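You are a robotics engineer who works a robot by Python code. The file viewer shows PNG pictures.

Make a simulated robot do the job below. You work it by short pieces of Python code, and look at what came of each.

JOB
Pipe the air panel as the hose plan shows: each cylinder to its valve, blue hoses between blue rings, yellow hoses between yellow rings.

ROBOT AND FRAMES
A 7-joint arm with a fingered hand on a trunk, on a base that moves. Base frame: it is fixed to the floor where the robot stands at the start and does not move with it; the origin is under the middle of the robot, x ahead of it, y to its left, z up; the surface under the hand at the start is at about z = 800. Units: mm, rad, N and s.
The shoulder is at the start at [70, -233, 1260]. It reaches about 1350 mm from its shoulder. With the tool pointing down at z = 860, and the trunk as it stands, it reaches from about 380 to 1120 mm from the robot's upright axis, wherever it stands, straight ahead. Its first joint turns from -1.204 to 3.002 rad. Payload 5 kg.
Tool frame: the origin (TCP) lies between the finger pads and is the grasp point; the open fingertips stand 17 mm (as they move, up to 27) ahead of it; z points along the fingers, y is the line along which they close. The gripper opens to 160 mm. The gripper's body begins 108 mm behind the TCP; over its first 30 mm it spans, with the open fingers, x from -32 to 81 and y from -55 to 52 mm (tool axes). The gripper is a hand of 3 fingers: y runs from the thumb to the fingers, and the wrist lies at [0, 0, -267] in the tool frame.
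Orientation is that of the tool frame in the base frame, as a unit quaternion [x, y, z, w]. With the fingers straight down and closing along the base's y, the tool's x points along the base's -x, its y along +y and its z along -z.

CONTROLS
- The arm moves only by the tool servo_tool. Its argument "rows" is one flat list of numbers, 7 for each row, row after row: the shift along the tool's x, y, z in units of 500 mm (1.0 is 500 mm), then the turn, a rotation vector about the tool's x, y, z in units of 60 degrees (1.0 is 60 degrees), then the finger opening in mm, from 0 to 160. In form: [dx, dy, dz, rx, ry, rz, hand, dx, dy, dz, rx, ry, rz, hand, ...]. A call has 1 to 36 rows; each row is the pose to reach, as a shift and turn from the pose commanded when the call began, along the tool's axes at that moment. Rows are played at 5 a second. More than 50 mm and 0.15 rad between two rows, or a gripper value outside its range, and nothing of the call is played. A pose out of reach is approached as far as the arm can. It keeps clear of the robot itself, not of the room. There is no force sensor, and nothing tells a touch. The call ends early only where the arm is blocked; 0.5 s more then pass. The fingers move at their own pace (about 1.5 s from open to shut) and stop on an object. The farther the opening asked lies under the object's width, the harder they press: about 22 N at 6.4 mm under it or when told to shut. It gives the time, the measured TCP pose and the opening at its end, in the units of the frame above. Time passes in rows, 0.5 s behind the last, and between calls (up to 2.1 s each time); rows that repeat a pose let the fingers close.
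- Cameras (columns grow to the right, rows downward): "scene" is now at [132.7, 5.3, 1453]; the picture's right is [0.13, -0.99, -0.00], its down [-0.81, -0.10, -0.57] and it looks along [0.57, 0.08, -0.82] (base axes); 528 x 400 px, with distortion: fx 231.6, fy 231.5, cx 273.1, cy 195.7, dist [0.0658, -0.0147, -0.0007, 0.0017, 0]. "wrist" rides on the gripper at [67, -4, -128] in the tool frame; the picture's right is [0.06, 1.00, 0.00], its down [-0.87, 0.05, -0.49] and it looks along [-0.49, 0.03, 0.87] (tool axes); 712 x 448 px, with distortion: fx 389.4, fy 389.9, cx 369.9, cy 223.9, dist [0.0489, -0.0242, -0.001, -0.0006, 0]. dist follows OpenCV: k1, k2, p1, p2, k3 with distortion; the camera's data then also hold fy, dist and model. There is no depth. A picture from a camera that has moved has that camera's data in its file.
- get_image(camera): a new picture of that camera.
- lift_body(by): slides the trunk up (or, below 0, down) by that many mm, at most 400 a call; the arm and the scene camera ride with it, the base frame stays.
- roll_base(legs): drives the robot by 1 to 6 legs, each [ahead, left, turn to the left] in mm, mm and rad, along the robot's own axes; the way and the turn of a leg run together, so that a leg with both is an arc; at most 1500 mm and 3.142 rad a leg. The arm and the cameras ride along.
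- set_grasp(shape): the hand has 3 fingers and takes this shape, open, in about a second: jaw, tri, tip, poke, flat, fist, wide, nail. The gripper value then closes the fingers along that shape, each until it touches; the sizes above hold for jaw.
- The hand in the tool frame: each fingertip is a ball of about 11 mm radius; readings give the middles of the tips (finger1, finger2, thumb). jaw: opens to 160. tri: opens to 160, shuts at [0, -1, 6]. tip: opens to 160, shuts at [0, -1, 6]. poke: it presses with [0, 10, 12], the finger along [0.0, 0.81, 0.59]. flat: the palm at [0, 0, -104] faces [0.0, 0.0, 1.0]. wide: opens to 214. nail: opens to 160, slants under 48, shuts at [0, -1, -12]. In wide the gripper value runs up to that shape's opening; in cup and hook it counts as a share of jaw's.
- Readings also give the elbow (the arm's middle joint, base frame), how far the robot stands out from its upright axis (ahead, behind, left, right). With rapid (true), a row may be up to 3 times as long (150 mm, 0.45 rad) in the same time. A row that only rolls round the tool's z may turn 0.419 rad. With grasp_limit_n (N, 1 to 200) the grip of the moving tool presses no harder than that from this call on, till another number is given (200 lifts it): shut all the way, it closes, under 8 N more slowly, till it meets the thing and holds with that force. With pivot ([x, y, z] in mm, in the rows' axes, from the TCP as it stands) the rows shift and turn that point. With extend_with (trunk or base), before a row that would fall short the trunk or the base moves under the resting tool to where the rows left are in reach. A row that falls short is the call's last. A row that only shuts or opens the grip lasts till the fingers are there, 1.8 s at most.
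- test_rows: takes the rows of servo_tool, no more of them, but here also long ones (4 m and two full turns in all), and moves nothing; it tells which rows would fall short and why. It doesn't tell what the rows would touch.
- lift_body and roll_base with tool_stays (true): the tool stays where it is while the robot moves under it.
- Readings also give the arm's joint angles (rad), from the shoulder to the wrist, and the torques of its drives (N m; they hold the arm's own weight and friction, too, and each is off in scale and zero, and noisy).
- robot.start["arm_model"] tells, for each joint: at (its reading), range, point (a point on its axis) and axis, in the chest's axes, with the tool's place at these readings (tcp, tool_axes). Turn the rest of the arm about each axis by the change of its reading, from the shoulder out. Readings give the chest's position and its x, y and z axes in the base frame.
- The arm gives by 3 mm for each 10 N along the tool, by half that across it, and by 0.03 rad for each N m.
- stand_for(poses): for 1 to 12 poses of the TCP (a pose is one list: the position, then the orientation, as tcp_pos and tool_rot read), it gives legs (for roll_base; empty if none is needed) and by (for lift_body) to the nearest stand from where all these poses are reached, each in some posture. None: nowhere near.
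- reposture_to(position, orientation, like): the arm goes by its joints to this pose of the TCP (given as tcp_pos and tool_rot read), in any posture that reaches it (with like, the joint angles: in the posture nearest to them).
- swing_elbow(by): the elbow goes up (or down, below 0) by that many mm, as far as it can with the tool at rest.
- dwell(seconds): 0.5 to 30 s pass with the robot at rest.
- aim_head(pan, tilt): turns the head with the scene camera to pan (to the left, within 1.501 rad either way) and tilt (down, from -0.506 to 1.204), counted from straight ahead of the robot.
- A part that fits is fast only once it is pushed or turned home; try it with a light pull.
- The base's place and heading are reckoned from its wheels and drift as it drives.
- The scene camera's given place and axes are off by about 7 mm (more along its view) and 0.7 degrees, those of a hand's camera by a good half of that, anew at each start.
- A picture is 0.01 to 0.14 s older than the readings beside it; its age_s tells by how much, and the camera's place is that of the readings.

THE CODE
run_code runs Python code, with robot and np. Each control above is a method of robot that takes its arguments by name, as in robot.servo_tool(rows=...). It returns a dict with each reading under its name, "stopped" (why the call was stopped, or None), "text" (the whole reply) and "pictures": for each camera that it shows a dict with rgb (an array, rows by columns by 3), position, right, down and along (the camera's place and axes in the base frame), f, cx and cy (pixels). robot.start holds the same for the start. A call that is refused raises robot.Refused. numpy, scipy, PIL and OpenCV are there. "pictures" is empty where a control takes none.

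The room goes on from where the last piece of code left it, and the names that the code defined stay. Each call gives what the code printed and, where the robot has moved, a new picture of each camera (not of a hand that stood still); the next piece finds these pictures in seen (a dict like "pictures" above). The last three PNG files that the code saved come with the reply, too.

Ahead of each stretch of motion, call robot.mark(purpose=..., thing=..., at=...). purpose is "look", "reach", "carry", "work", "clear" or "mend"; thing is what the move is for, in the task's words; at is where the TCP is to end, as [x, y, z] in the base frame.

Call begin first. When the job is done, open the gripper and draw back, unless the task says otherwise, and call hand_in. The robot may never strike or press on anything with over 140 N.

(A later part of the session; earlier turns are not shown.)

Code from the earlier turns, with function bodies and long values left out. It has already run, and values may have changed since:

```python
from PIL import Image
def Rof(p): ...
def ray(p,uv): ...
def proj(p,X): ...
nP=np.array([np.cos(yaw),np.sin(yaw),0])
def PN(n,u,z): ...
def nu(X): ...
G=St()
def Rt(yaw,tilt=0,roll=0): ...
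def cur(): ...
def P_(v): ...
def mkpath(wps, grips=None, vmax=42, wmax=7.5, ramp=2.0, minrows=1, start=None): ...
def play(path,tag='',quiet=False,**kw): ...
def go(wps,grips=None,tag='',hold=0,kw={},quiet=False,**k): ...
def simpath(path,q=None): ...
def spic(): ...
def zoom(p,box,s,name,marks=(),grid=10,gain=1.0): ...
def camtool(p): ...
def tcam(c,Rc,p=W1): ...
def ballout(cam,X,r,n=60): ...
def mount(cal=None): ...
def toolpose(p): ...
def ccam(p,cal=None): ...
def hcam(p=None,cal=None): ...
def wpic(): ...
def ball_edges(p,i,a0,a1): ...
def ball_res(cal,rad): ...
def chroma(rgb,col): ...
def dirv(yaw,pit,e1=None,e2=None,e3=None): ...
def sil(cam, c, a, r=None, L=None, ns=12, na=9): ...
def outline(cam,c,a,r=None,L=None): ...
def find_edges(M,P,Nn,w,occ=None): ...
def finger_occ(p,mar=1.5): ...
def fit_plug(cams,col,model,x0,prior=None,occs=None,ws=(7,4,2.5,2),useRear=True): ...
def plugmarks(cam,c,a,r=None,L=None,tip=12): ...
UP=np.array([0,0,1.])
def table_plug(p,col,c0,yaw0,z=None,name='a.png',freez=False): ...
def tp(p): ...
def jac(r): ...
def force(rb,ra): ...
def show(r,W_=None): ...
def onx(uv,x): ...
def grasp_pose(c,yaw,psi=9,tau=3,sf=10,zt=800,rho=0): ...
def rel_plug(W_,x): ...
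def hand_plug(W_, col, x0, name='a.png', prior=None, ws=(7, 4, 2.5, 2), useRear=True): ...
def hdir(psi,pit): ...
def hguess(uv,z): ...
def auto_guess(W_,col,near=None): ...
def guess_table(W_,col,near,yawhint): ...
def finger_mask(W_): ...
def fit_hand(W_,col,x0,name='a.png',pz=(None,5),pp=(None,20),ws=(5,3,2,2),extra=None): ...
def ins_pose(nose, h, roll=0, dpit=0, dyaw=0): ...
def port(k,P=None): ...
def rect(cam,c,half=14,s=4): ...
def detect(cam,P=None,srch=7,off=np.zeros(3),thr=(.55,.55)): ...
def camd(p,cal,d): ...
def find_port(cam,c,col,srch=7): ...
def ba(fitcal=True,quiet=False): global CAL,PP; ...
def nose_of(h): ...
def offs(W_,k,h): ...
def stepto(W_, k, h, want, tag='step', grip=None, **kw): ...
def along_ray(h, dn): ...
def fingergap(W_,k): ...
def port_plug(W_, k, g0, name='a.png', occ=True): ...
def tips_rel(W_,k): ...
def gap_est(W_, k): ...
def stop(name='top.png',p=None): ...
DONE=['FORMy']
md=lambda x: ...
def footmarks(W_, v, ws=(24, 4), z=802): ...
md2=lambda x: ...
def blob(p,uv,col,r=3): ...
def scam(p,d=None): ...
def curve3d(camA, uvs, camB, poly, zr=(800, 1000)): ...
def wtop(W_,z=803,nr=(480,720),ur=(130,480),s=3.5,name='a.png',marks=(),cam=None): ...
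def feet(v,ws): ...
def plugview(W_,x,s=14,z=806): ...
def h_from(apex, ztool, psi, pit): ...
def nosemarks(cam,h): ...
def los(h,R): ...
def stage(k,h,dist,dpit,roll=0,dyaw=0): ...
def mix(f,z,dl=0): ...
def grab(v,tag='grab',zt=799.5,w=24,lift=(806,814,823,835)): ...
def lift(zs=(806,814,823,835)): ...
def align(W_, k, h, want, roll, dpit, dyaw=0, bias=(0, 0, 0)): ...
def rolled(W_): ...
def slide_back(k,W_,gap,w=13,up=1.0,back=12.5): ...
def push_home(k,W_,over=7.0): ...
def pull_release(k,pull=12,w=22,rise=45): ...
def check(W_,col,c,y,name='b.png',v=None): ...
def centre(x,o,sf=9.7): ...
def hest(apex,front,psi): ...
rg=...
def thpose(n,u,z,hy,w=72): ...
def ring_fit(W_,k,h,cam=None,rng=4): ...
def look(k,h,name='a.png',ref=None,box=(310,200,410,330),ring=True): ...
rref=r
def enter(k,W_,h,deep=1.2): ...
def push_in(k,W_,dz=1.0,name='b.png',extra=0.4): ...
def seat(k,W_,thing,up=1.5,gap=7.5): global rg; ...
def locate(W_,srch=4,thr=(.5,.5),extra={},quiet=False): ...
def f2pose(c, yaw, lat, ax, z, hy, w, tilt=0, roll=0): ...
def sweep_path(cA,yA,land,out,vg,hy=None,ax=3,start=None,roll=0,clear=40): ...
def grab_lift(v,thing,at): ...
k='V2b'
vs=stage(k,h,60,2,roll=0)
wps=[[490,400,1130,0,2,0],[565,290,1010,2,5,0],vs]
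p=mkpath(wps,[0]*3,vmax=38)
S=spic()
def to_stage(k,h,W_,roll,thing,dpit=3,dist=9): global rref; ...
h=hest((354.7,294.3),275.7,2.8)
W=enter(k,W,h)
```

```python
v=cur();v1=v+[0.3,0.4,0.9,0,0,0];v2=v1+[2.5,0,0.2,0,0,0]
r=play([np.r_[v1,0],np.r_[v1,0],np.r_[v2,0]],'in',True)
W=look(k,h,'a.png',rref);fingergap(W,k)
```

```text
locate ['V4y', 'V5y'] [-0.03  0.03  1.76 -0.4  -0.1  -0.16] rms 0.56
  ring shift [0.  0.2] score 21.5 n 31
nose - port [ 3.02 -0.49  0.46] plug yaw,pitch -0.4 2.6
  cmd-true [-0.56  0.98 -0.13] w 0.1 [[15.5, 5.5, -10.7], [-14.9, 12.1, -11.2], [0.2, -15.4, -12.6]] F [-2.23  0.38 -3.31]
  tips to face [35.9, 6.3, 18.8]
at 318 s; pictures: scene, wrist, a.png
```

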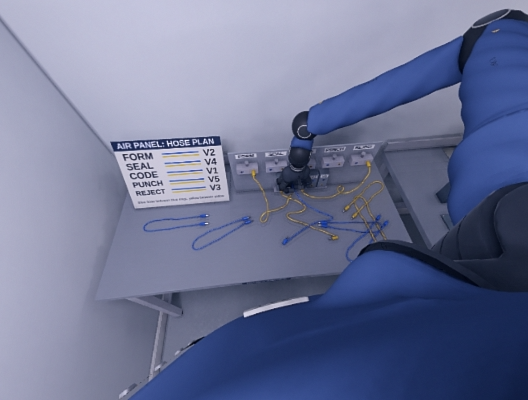

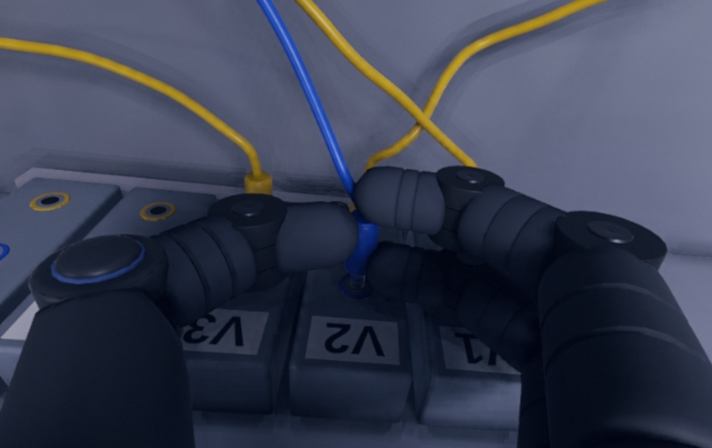

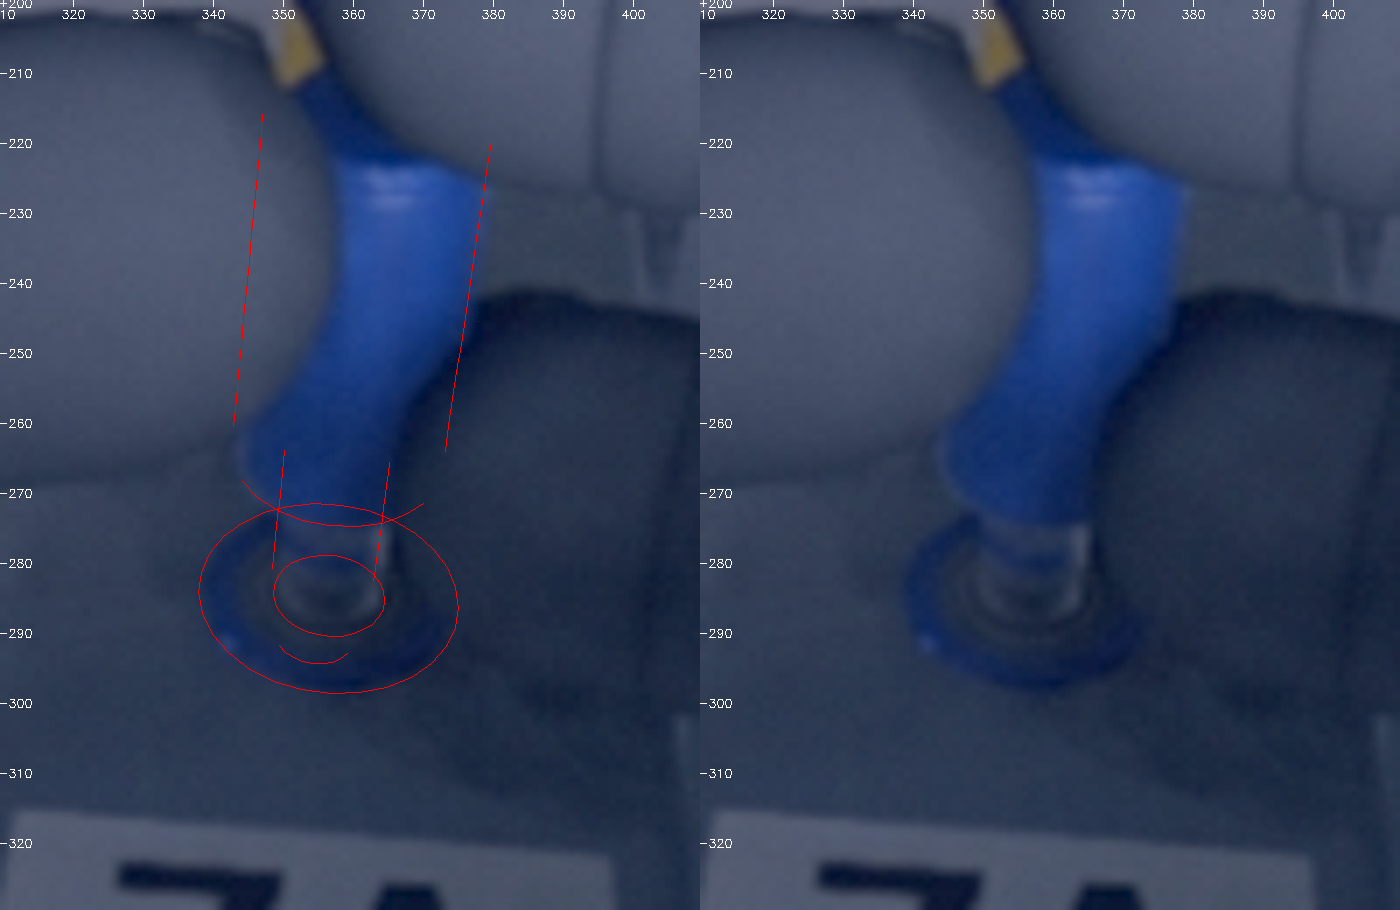

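```python
def seat(k,W_,thing,up=1.5,gap=7.5):
    global rg
    robot.mark(purpose='work',thing=thing,at=list(PN(*(port(k)+[-31,0,-10]))))
    rg=slide_back(k,W_,gap,up=up)
    W_=look(k,h,None,rref,ring=False);x=port_plug(W_,k,7.5,name='b.png');o=tips_rel(W_,k)
    if not(2.5<x[0]<11 and abs(x[2])<9 and abs(x[1])<7 and G.edges[0][2].sum()>25 and -47.5<o[2,0]<-40.5): print('NOT pushing');return W_
    push_home(k,W_);W_=look(k,h,'a.png',rg,ring=False);print(gap_est(W_,k));tips_rel(W_,k);return W_
W,g=push_in(k,W,dz=0.4,name='c.png',extra=0.3)
o=tips_rel(W,k)
if o[1,0]>-11.5: W=seat(k,W,'blue hose for FORM, push plug home in V2 blue')
```

```text
tips rel port [[-46.0, 5.5, 1.3], [-16.4, 13.9, 5.9], [-29.9, -14.5, 5.4]]
push in 8.0
locate ['V4y', 'V5y'] [-0.43  0.17  0.35 -0.25  0.15 -0.06] rms 0.22
  ring shift [-0.4 -0.2] score 22.4 n 9
nose - port [ 9.74 -0.65  0.96] plug yaw,pitch -0.4 2.6
  cmd-true [ 0.69  1.09 -0.26] w 0.1 [[14.8, 5.6, -12.1], [-14.9, 12.1, -11.2], [0.2, -15.4, -12.6]] F [-9.62  0.51  2.18]
gap 5.6
  tips rel port [[-38.8, 5.6, 3.4], [-9.6, 13.7, 6.4], [-23.2, -14.6, 5.9]]
  tips rel port [[-38.8, 5.6, 3.4], [-9.6, 13.7, 6.4], [-23.2, -14.6, 5.9]]
  tips rel port [[-38.8, 5.6, 3.4], [-9.6, 13.7, 6.4], [-23.2, -14.6, 5.9]]
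slide -21.5 -0.6 -4.3
locate ['V3b', 'V5y'] [-0.32  0.42  0.09  0.51  0.11 -0.43] rms 0.24
nose - port [-9.95 -0.21 -2.95] plug yaw,pitch -0.5 2.7
  cmd-true [-1.09  0.05 -0.62] w 13.5 [[14.4, 17.0, -12.1], [-14.5, 16.9, -11.5], [-0.1, -18.4, -12.7]] F [ 0.15 -0.47  0.73]
V2b gap [ 4.28  0.35 -2.24  0.01 -1.72] rms 1.27 n 33
  tips rel port [[-58.7, 17.5, -0.7], [-30.0, 19.0, 2.6], [-42.5, -17.1, 2.1]]
  tips rel port [[-58.7, 17.5, -0.7], [-30.0, 19.0, 2.6], [-42.5, -17.1, 2.1]]
push 15.2
locate ['V4y', 'V5y'] [-0.33 -0.27 -0.59 -0.01  0.23  0.16] rms 0.26
nose - port [ 0.48  0.16 -2.73] plug yaw,pitch -0.3 2.7
  cmd-true [ 3.69 -0.24 -0.37] w 0.2 [[15.2, 6.3, -10.9], [-14.9, 10.9, -12.3], [0.3, -8.8, -12.6]] F [-14.6    2.23  -1.45]
-1.5
  tips rel port [[-48.3, 7.0, -1.6], [-19.0, 13.3, 3.8], [-33.0, -7.2, 2.1]]
at 323 s; pictures: scene, wrist, c.png, b.png, a.png
```

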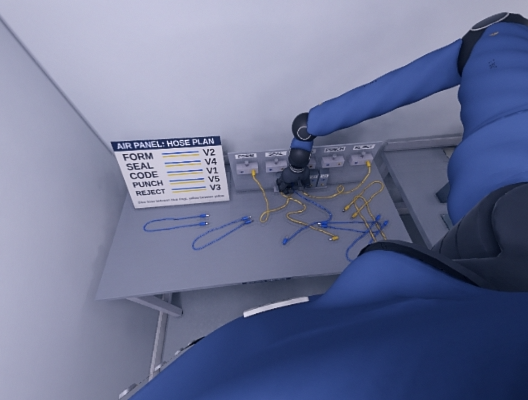

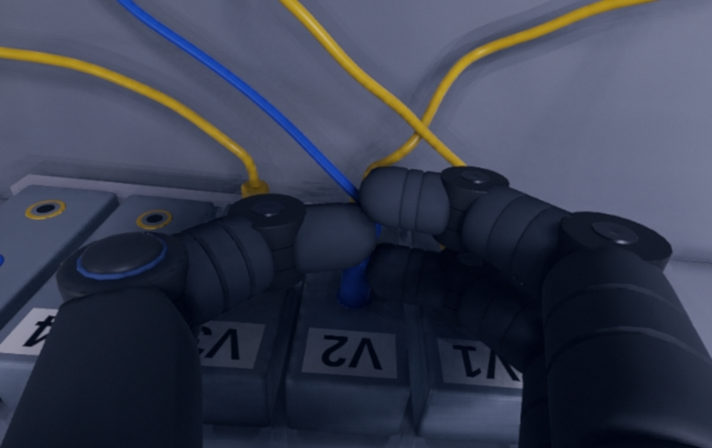

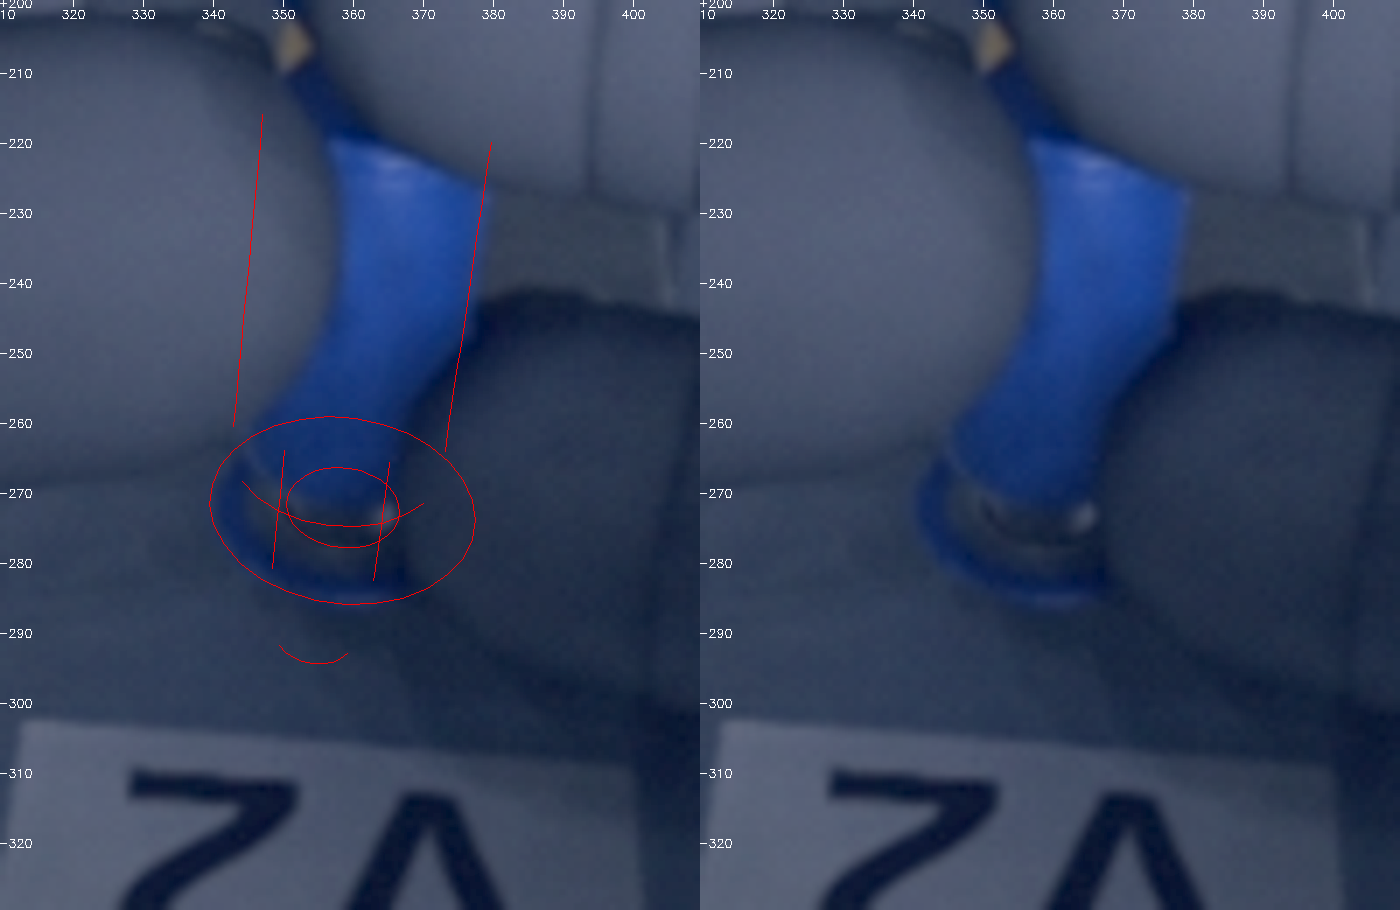

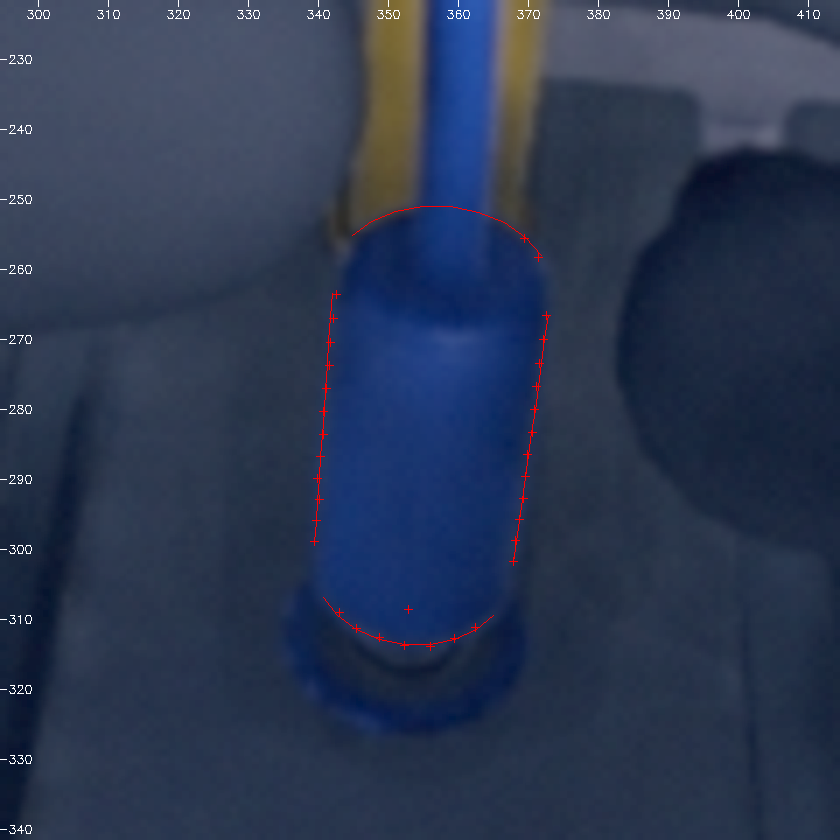

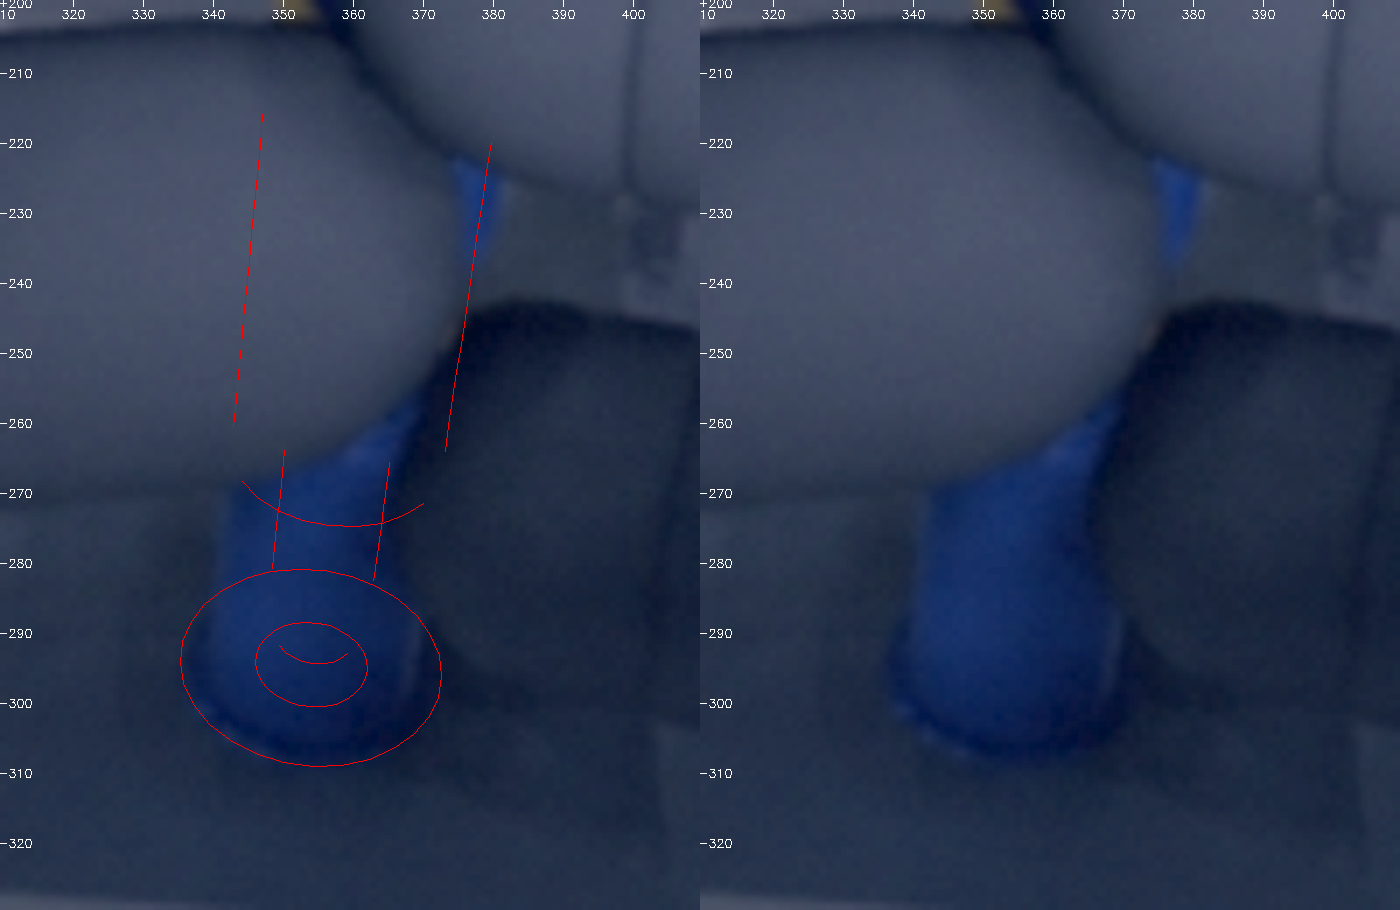

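```python
DONE.append('V2b')
def leave(k,thing,wps,grips,thing2,vmax=40):
    p1=pull_release(k)
    p2=mkpath(wps,grips,start=p1[-1][:6],vmax=vmax);p2[:,6]=np.maximum(p2[:,6],np.linspace(22,min(40,grips[-1]),len(p2)));print(len(p2))
    simpath(np.vstack([p1,p2]))
    robot.mark(purpose='clear',thing=thing,at=list(P_(p1[-1])))
    play(p1,'release',True);Wr=wpic();locate(Wr,quiet=True);x=port_plug(Wr,k,0,name=None);Image.fromarray(Wr['rgb']).save('a.png');AFTER[k]=Wr
    robot.mark(purpose='reach',thing=thing2,at=list(P_(wps[-1])))
    return play(p2,'reach')
AFTER={}
S=spic();wtop(S,804,(380,720),(40,400),3.4,'top.png',cam=scam(S))
r0=leave('V2b','blue hose for FORM',[[570,260,975,20,4,0],[480,280,950,80,1,2],[452,280,885,125,0,4]],[34,60,72],'blue hose for FORM, second plug')
W=wpic();wtop(W,806,(380,560),(210,390),5,'b.png')
```

```text
19
  ok [ 1.22  0.93 -1.94  2.22 -1.2  -0.49 -0.62] elbow [ 562.19  -94.91 1399.34]
V2b gap [-1.45 -0.99  3.83  0.22  0.23] rms 0.69 n 35
t 329.7 nuz [452.35 278.56 885.  ] ytr [125.14   0.06   3.92] w 71.5 tips [[14.9, 45.6, 6.2], [-14.7, 46.0, 5.5], [-0.1, -48.0, 3.2]] stopped None
   q [1.41, 0.871, -2.194, 2.238, -1.049, -0.468, -0.585] tau [30.44, 5.6, 12.48, 2.88, -0.08, 0.62, -0.49] elbow [ 593.79  -58.58 1455.1 ] trunk [-924.0, 16.0]
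   err nuz [ 0.35 -1.44  0.  ] ang [ 0.14  0.06 -0.08]
at 330 s; pictures: scene, wrist, top.png, a.png, b.png
```

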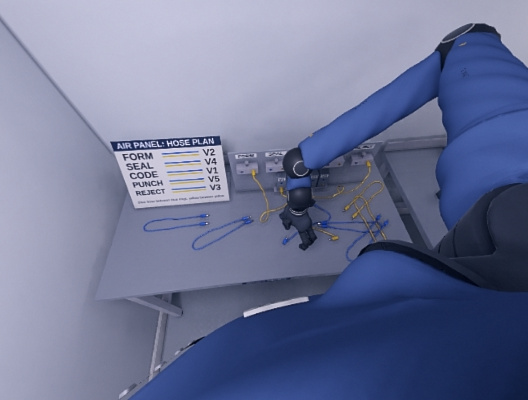

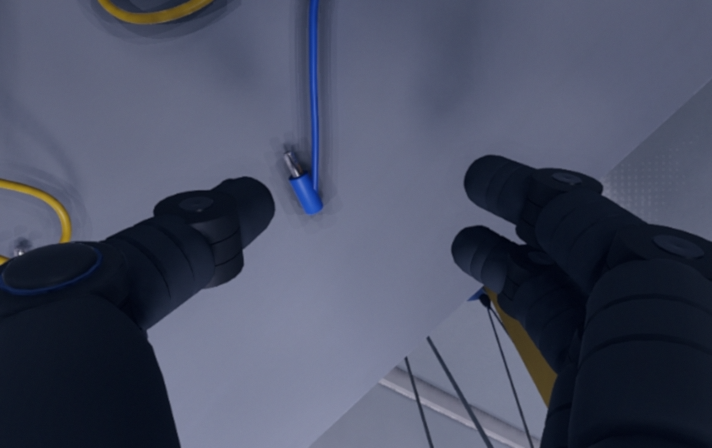

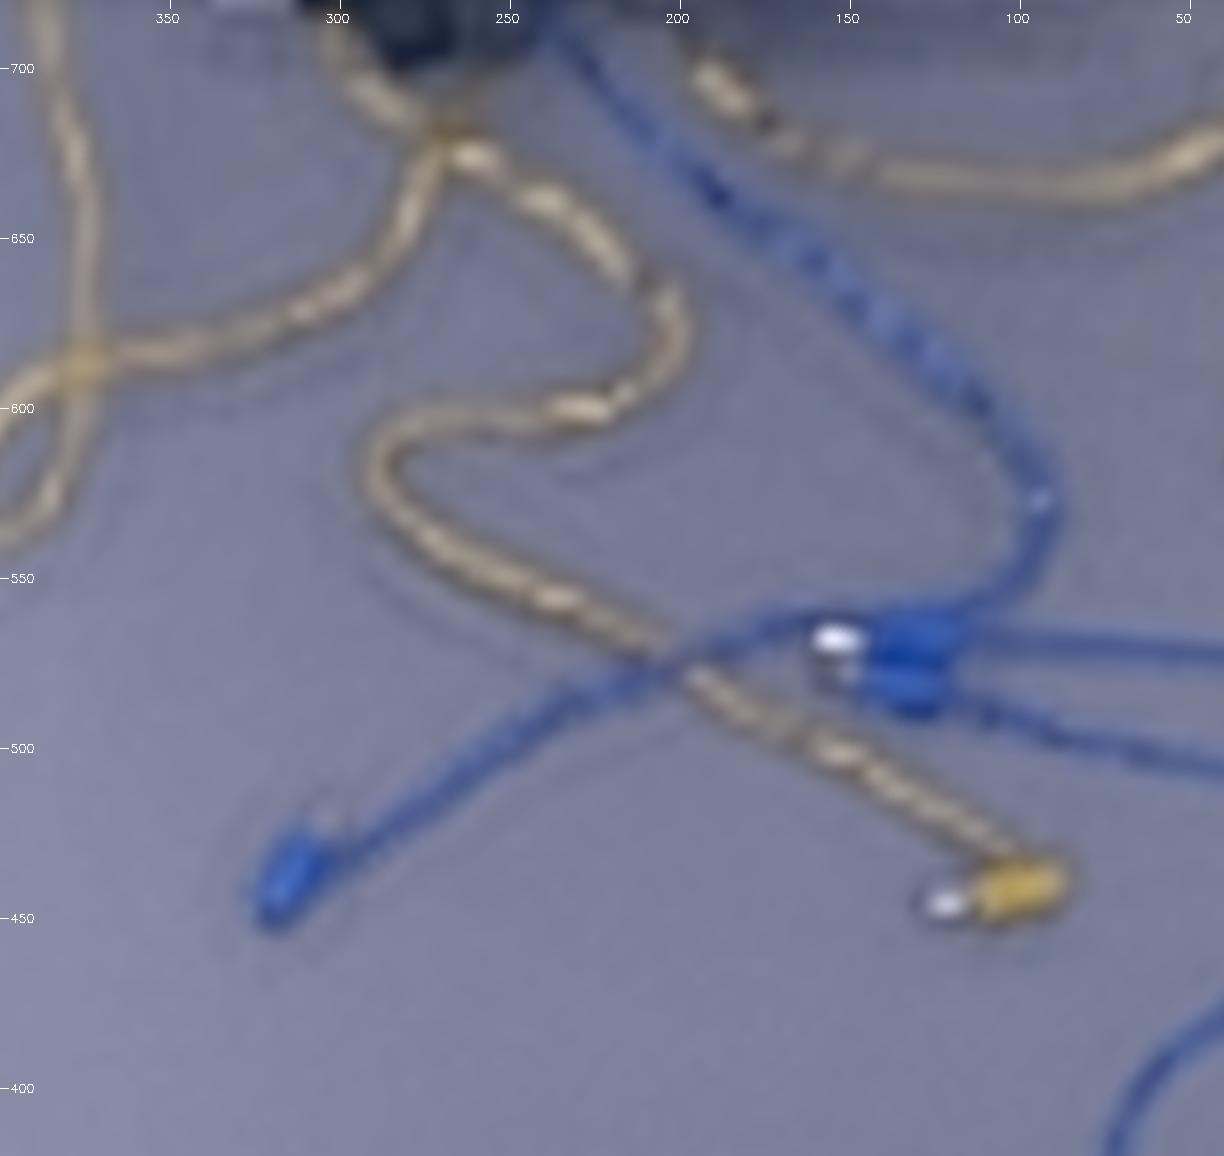

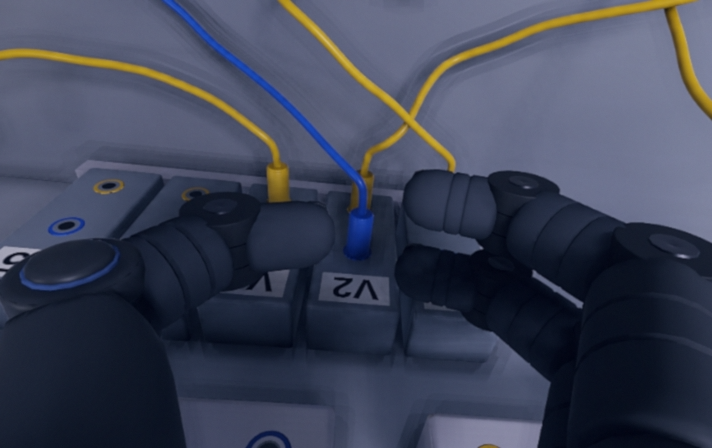

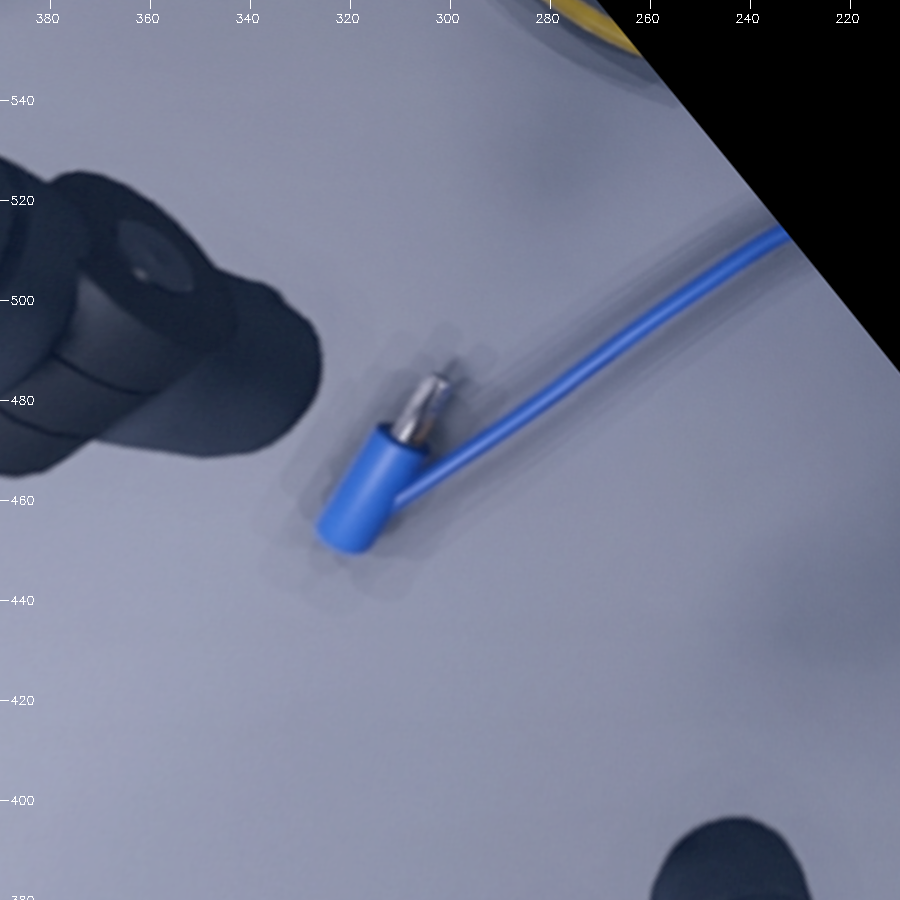

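```python
def thpose(n,u,zc,hy,roll=0,w=72):
    # tool pose with the thumb tip's middle at (n,u,zc)
    p=nu(PN(n,u,zc)-Rt(hy,0,roll)@np.array([0,-w/2-12,4.0]));return np.array([*p,hy,0,roll])
def arc(R,angs,rads,zs,hy,roll): return [thpose(R[0]+r_*np.cos(np.radians(a)),R[1]+r_*np.sin(np.radians(a)),z,hy,roll) for a,r_,z in zip(angs,rads,zs)]
R0=np.array([452.5,321])
wp=arc(R0,[-41,-42,-43,-30,-5,20,40],[52,50,36,32,31,30,30],[832,815,814,814,814,814,814],125,6)
robot.mark(purpose='mend',thing='blue hose for FORM, turn its folded plug straight',at=list(P_(wp[-1])))
p=np.vstack([mkpath(wp[:2],[72]*2,vmax=24,ramp=1.2),mkpath(wp[2:],[72]*5,vmax=10,ramp=1,start=wp[1])]);print(len(p))
r=play(p,'unfold');W=wpic();wtop(W,806,(380,560),(230,410),5,'b.png')
```

```text
12
t 332.6 nuz [438.16 311.42 822.  ] ytr [125.32   0.02   5.89] w 71.5 tips [[14.9, 45.6, 6.2], [-14.7, 46.0, 5.5], [0.7, -46.9, 4.3]] stopped None
   q [1.276, 0.773, -2.135, 2.129, -1.051, -0.489, -0.576] tau [34.2, 9.66, 11.46, 2.45, 0.2, 0.47, -0.16] elbow [ 602.29  -15.49 1388.3 ] trunk [-924.0, 16.0]
   err nuz [ 1.44 -1.73 -1.  ] ang [ 0.32  0.02 -0.11]
at 333 s; pictures: scene, wrist, b.png
```

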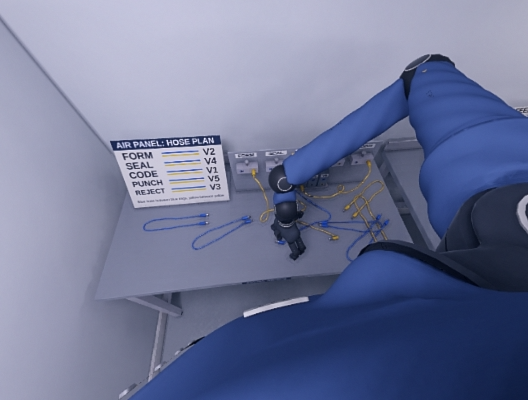

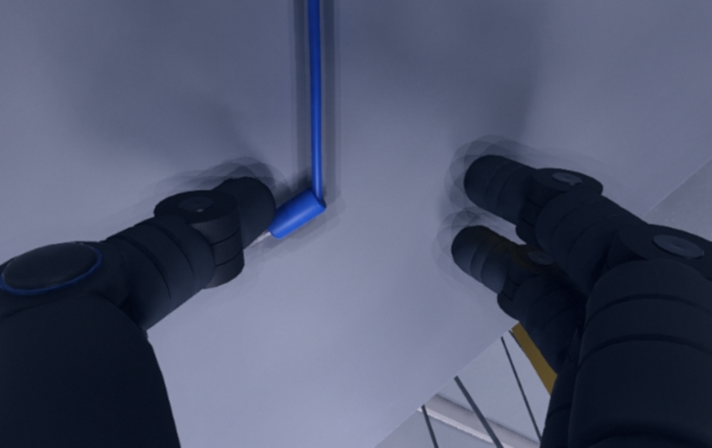

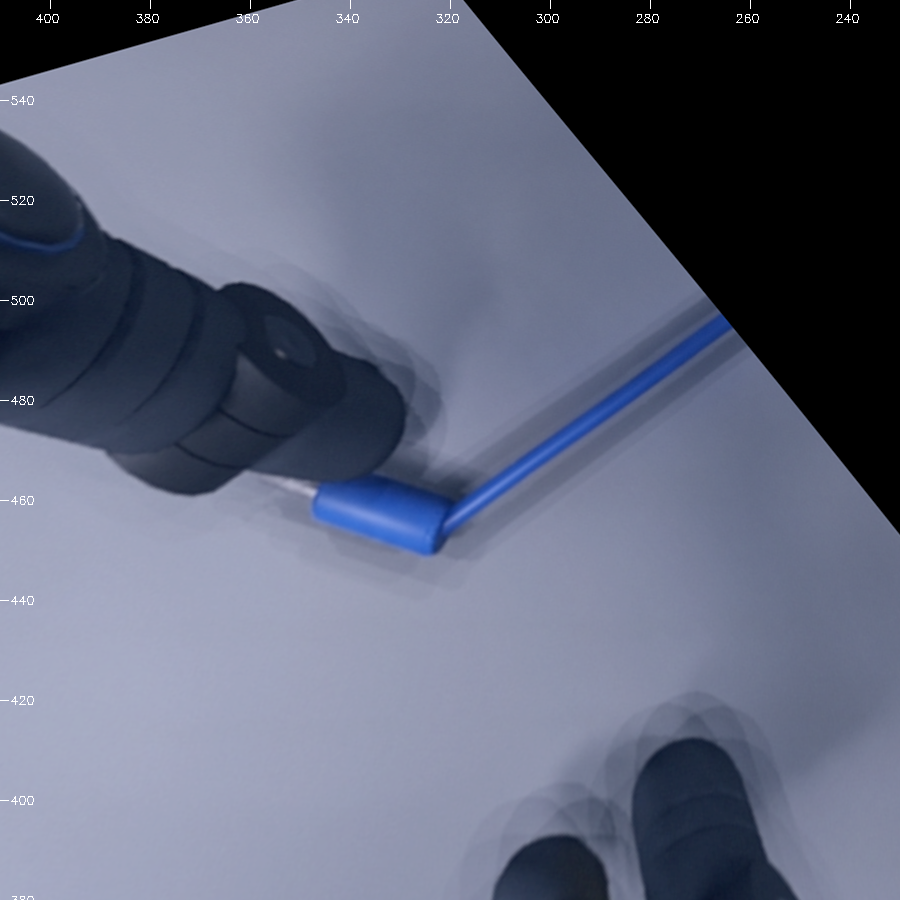

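```python
R0=np.array([453.5,321.5]);yA=125;cA=R0+12*np.array([np.cos(np.radians(yA)),np.sin(np.radians(yA))]);vg=grasp_pose(cA,yA,8,2,8.5)
wp=arc(R0,[60,78,93],[30,30,30],[814]*3,125,6)
p=mkpath(wp,[72]*3,vmax=10,ramp=1);w5=wp[-1];m_=nu(np.cross(UP,dirv(yA,0)))
def mixv(a,b,f,z,dl=0,m=m_):
    v=a+(b-a)*f;v[2]=z;v[:2]+=m[:2]*dl;return v
p=np.vstack([p,np.r_[mixv(w5,vg,.15,823,-3),60],np.r_[mixv(w5,vg,.45,820,-3),48],np.r_[mixv(w5,vg,.75,814,-2),36],np.r_[mixv(w5,vg,1,808,-1),24],np.r_[mixv(w5,vg,1,805),24]])
robot.mark(purpose='reach',thing='blue hose for FORM, second plug',at=list(P_(vg)))
r=play(p,'unfold+sink');W=wpic();x2,o=check(W,'b',cA,yA)
```

```text
t 334.9 nuz [452.53 322.46 806.5 ] ytr [133.12   1.74  -0.37] w 29.2 tips [[15.3, 23.7, -11.8], [-15.1, 24.8, -12.9], [0.7, -25.0, -13.4]] stopped None
   q [1.239, 0.812, -2.135, 2.112, -0.915, -0.574, -0.834] tau [31.11, 9.85, 11.41, 3.76, 0.65, 0.28, -0.36] elbow [ 587.21  -36.62 1383.4 ] trunk [-924.0, 16.0]
   err nuz [ 0.04 -1.88  1.5 ] ang [ 0.12 -0.24 -0.09]
plug [447.78 334.64 128.64 802.77  -0.38] rms 1.79 n 37
s,lat,z of f1,f2,thumb [[41.6, 24.1, 16.3], [11.4, 27.5, 18.3], [23.3, -23.4, 18.6]] hand [454.1 324.2 805.1 133.1   1.7  -0.4]
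at 335 s; pictures: scene, wrist, b.png
```

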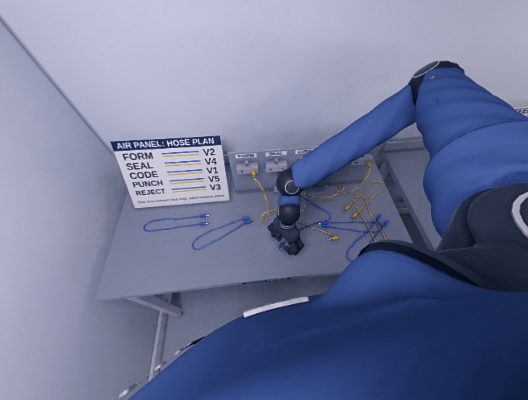

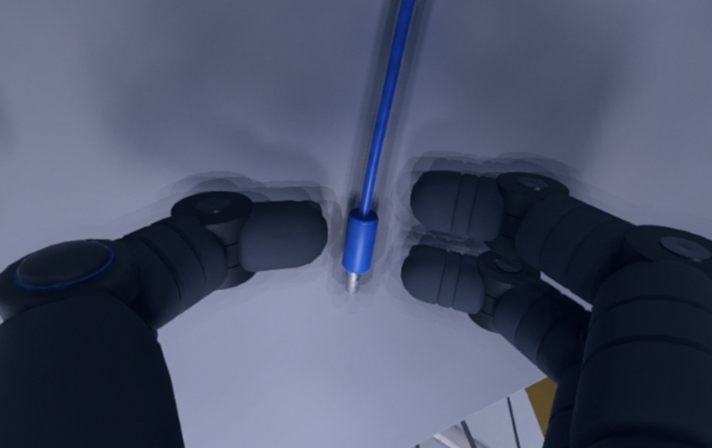

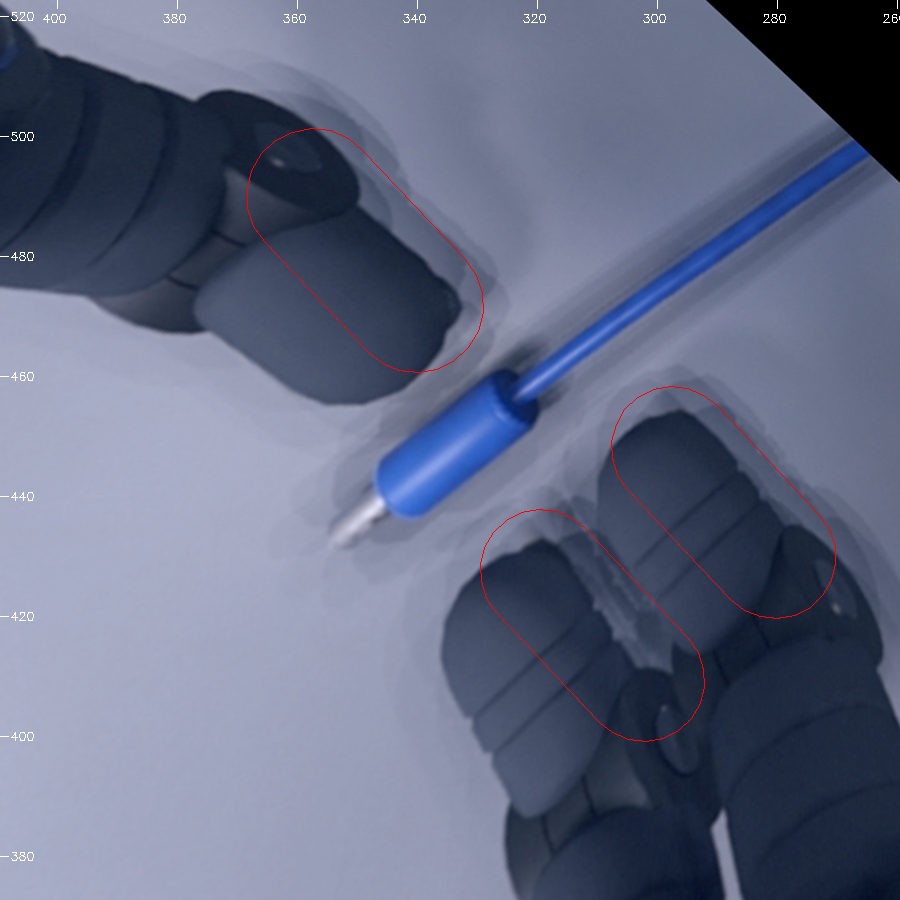

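```python
W=grab_lift(centre(x2,o,10.2),'blue hose for FORM, plug to FORM blue',PN(630,474,1025))
```

```text
closed 2.2 [[15.2, 5.5, -10.4], [-15.0, 12.0, -11.5], [-0.2, -15.7, -12.9]] [453.49 325.76 800.4 ]
0.0 [[15.2, 5.5, -10.4], [-15.3, 11.1, -11.7], [-0.1, -14.7, -13.5]]
at 340 s; pictures: scene, wrist, a.png
```

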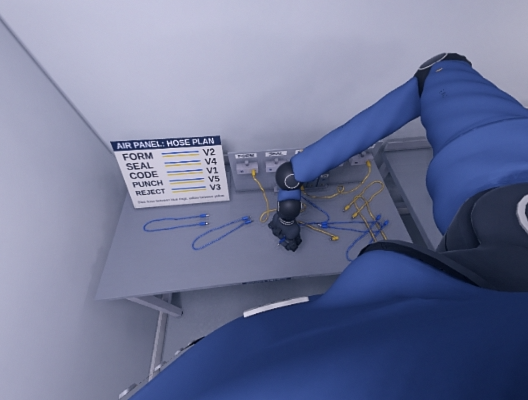

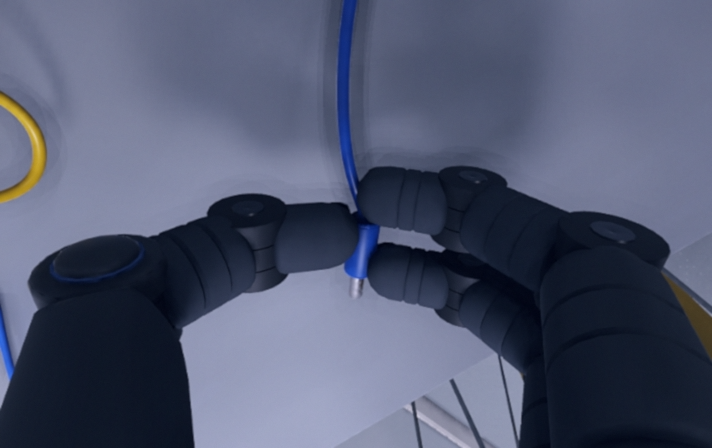

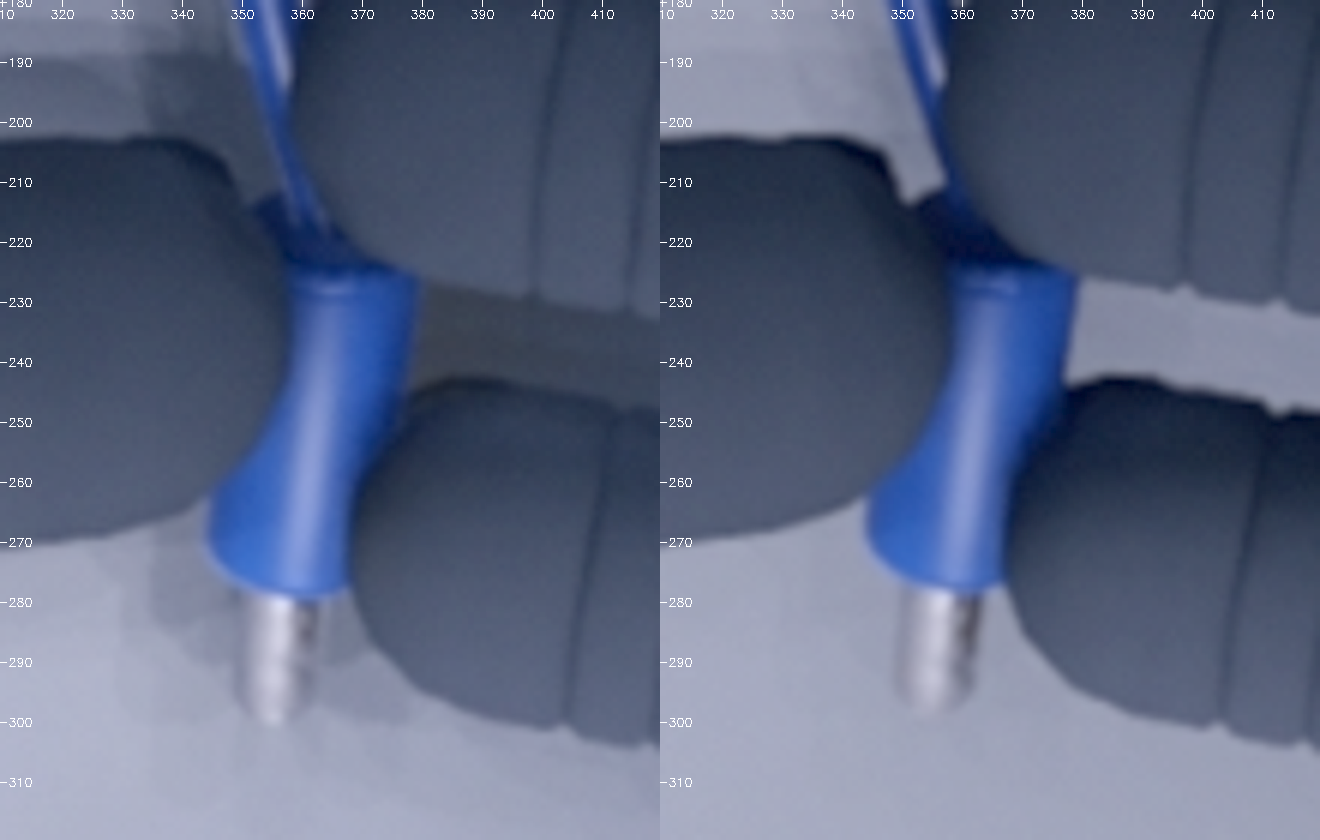

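```python
S=spic();c_=scam(S)
zoom(S,(190,125,270,215),10,'a.png',gain=1.0)
for uv in [(230,202),(220.5,138.5)]:
    o_,d_=ray(c_,uv);print([nu(o_+d_*(z-o_[2])/d_[2]).round(0).tolist() for z in (800,900,1000,1050,1100,1150)])
for nme,val in list(globals().items()):
    if isinstance(val,dict) and 'rgb' in val and 'tips' in val:
        cam=ccam(val);X=PN(720,555,1050);vv=(X-cam['position'])@Rof(cam);q=proj(cam,X)
        if vv[2]>0 and abs(vv[0]/vv[2])<1 and abs(vv[1]/vv[2])<.7 and 0<q[0]<712 and 0<q[1]<448:print(nme,tp(val).round(0),q.round(0))
```

```text
[[678.0, 547.0, 800.0], [614.0, 532.0, 900.0], [550.0, 516.0, 1000.0], [518.0, 508.0, 1050.0], [486.0, 501.0, 1100.0], [454.0, 493.0, 1150.0]]
[[1111.0, 605.0, 800.0], [1000.0, 584.0, 900.0], [889.0, 562.0, 1000.0], [834.0, 551.0, 1050.0], [779.0, 540.0, 1100.0], [723.0, 529.0, 1150.0]]
wr4 [ 638.  547. 1179.   19.   -0.    0.] [337. 229.]
W37 [ 658.  425. 1006.    3.   11.   -0.] [666. 433.]
at 341 s; pictures: a.png
```

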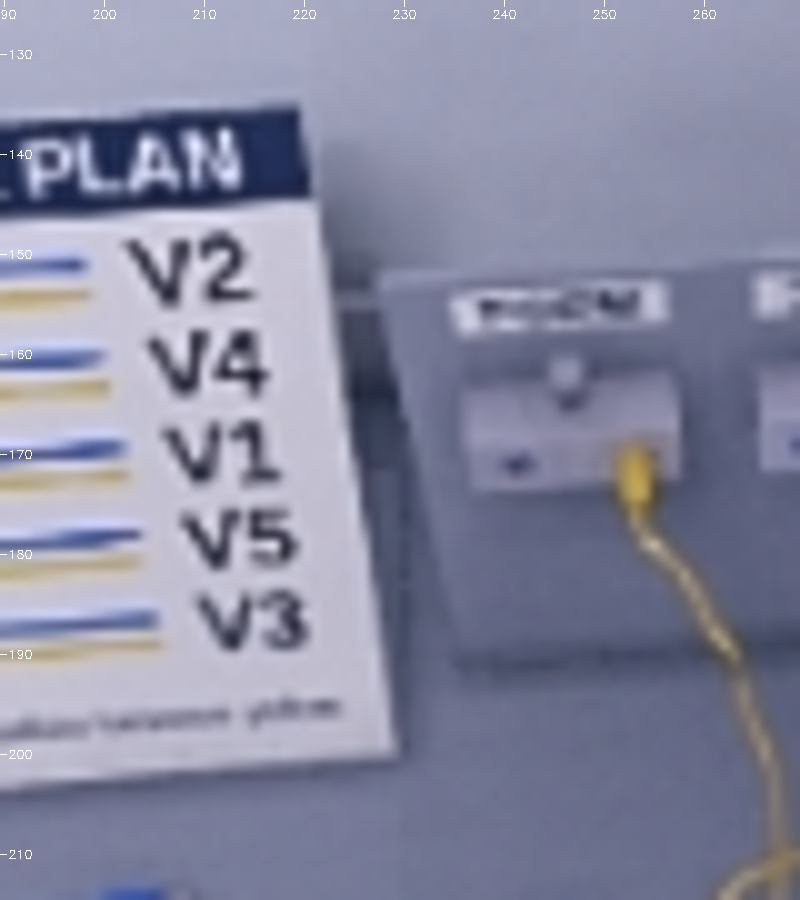

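```python
k='FORMb';h=hest((355,299),278.5,2.5);print(h,nose_of(h))
vs=stage(k,h,65,3.5,roll=-14);print(vs)
p=mkpath([[460,370,910,110,2,0],[490,450,1020,55,3,-5],[560,480,1045,15,5,-12],vs],[0]*4,vmax=38);print(len(p));q=simpath(p)
r=play(p,'carry')
W=look(k,h,'a.png',ring=False);S=spic();wtop(S,804,(300,760),(-230,760),1.5,'top.png',cam=scam(S))
```

```text
[-7.89 -1.95 -5.71  2.5   2.  ] [-33.85  -3.09  -4.8 ]
[ 625.98  482.76 1024.47    2.52    4.98  -14.2 ]
20
  ok [ 1.71  0.37 -2.13  1.92 -1.31 -0.08  1.79] elbow [ 664.32  209.31 1586.93]
t 345.1 nuz [ 626.02  481.35 1025.9 ] ytr [  2.43   5.26 -14.22] w 0.0 tips [[15.2, 5.5, -10.4], [-15.3, 11.1, -11.7], [-0.1, -14.7, -13.5]] stopped None
   q [1.738, 0.367, -2.155, 1.946, -1.293, -0.07, 1.815] tau [47.41, 2.5, 15.45, -4.91, -0.48, 0.53, -0.07] elbow [ 661.45  215.73 1600.  ] trunk [-924.0, 16.0]
   err nuz [ 0.04 -1.41  1.43] ang [-0.09  0.27 -0.01]
locate ['SEALy', 'V1b', 'V3b', 'V4y', 'V4b'] [-1.35  0.43  0.14  0.05  0.5  -0.62] rms 0.4
nose - port [-44.53   7.66  46.87] plug yaw,pitch 0.0 3.7
  cmd-true [-0.34  1.64 -1.74] w 0.0 [[15.2, 5.5, -10.4], [-15.3, 11.1, -11.7], [-0.1, -14.7, -13.5]] F
at 345 s; pictures: scene, wrist, a.png, top.png
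```

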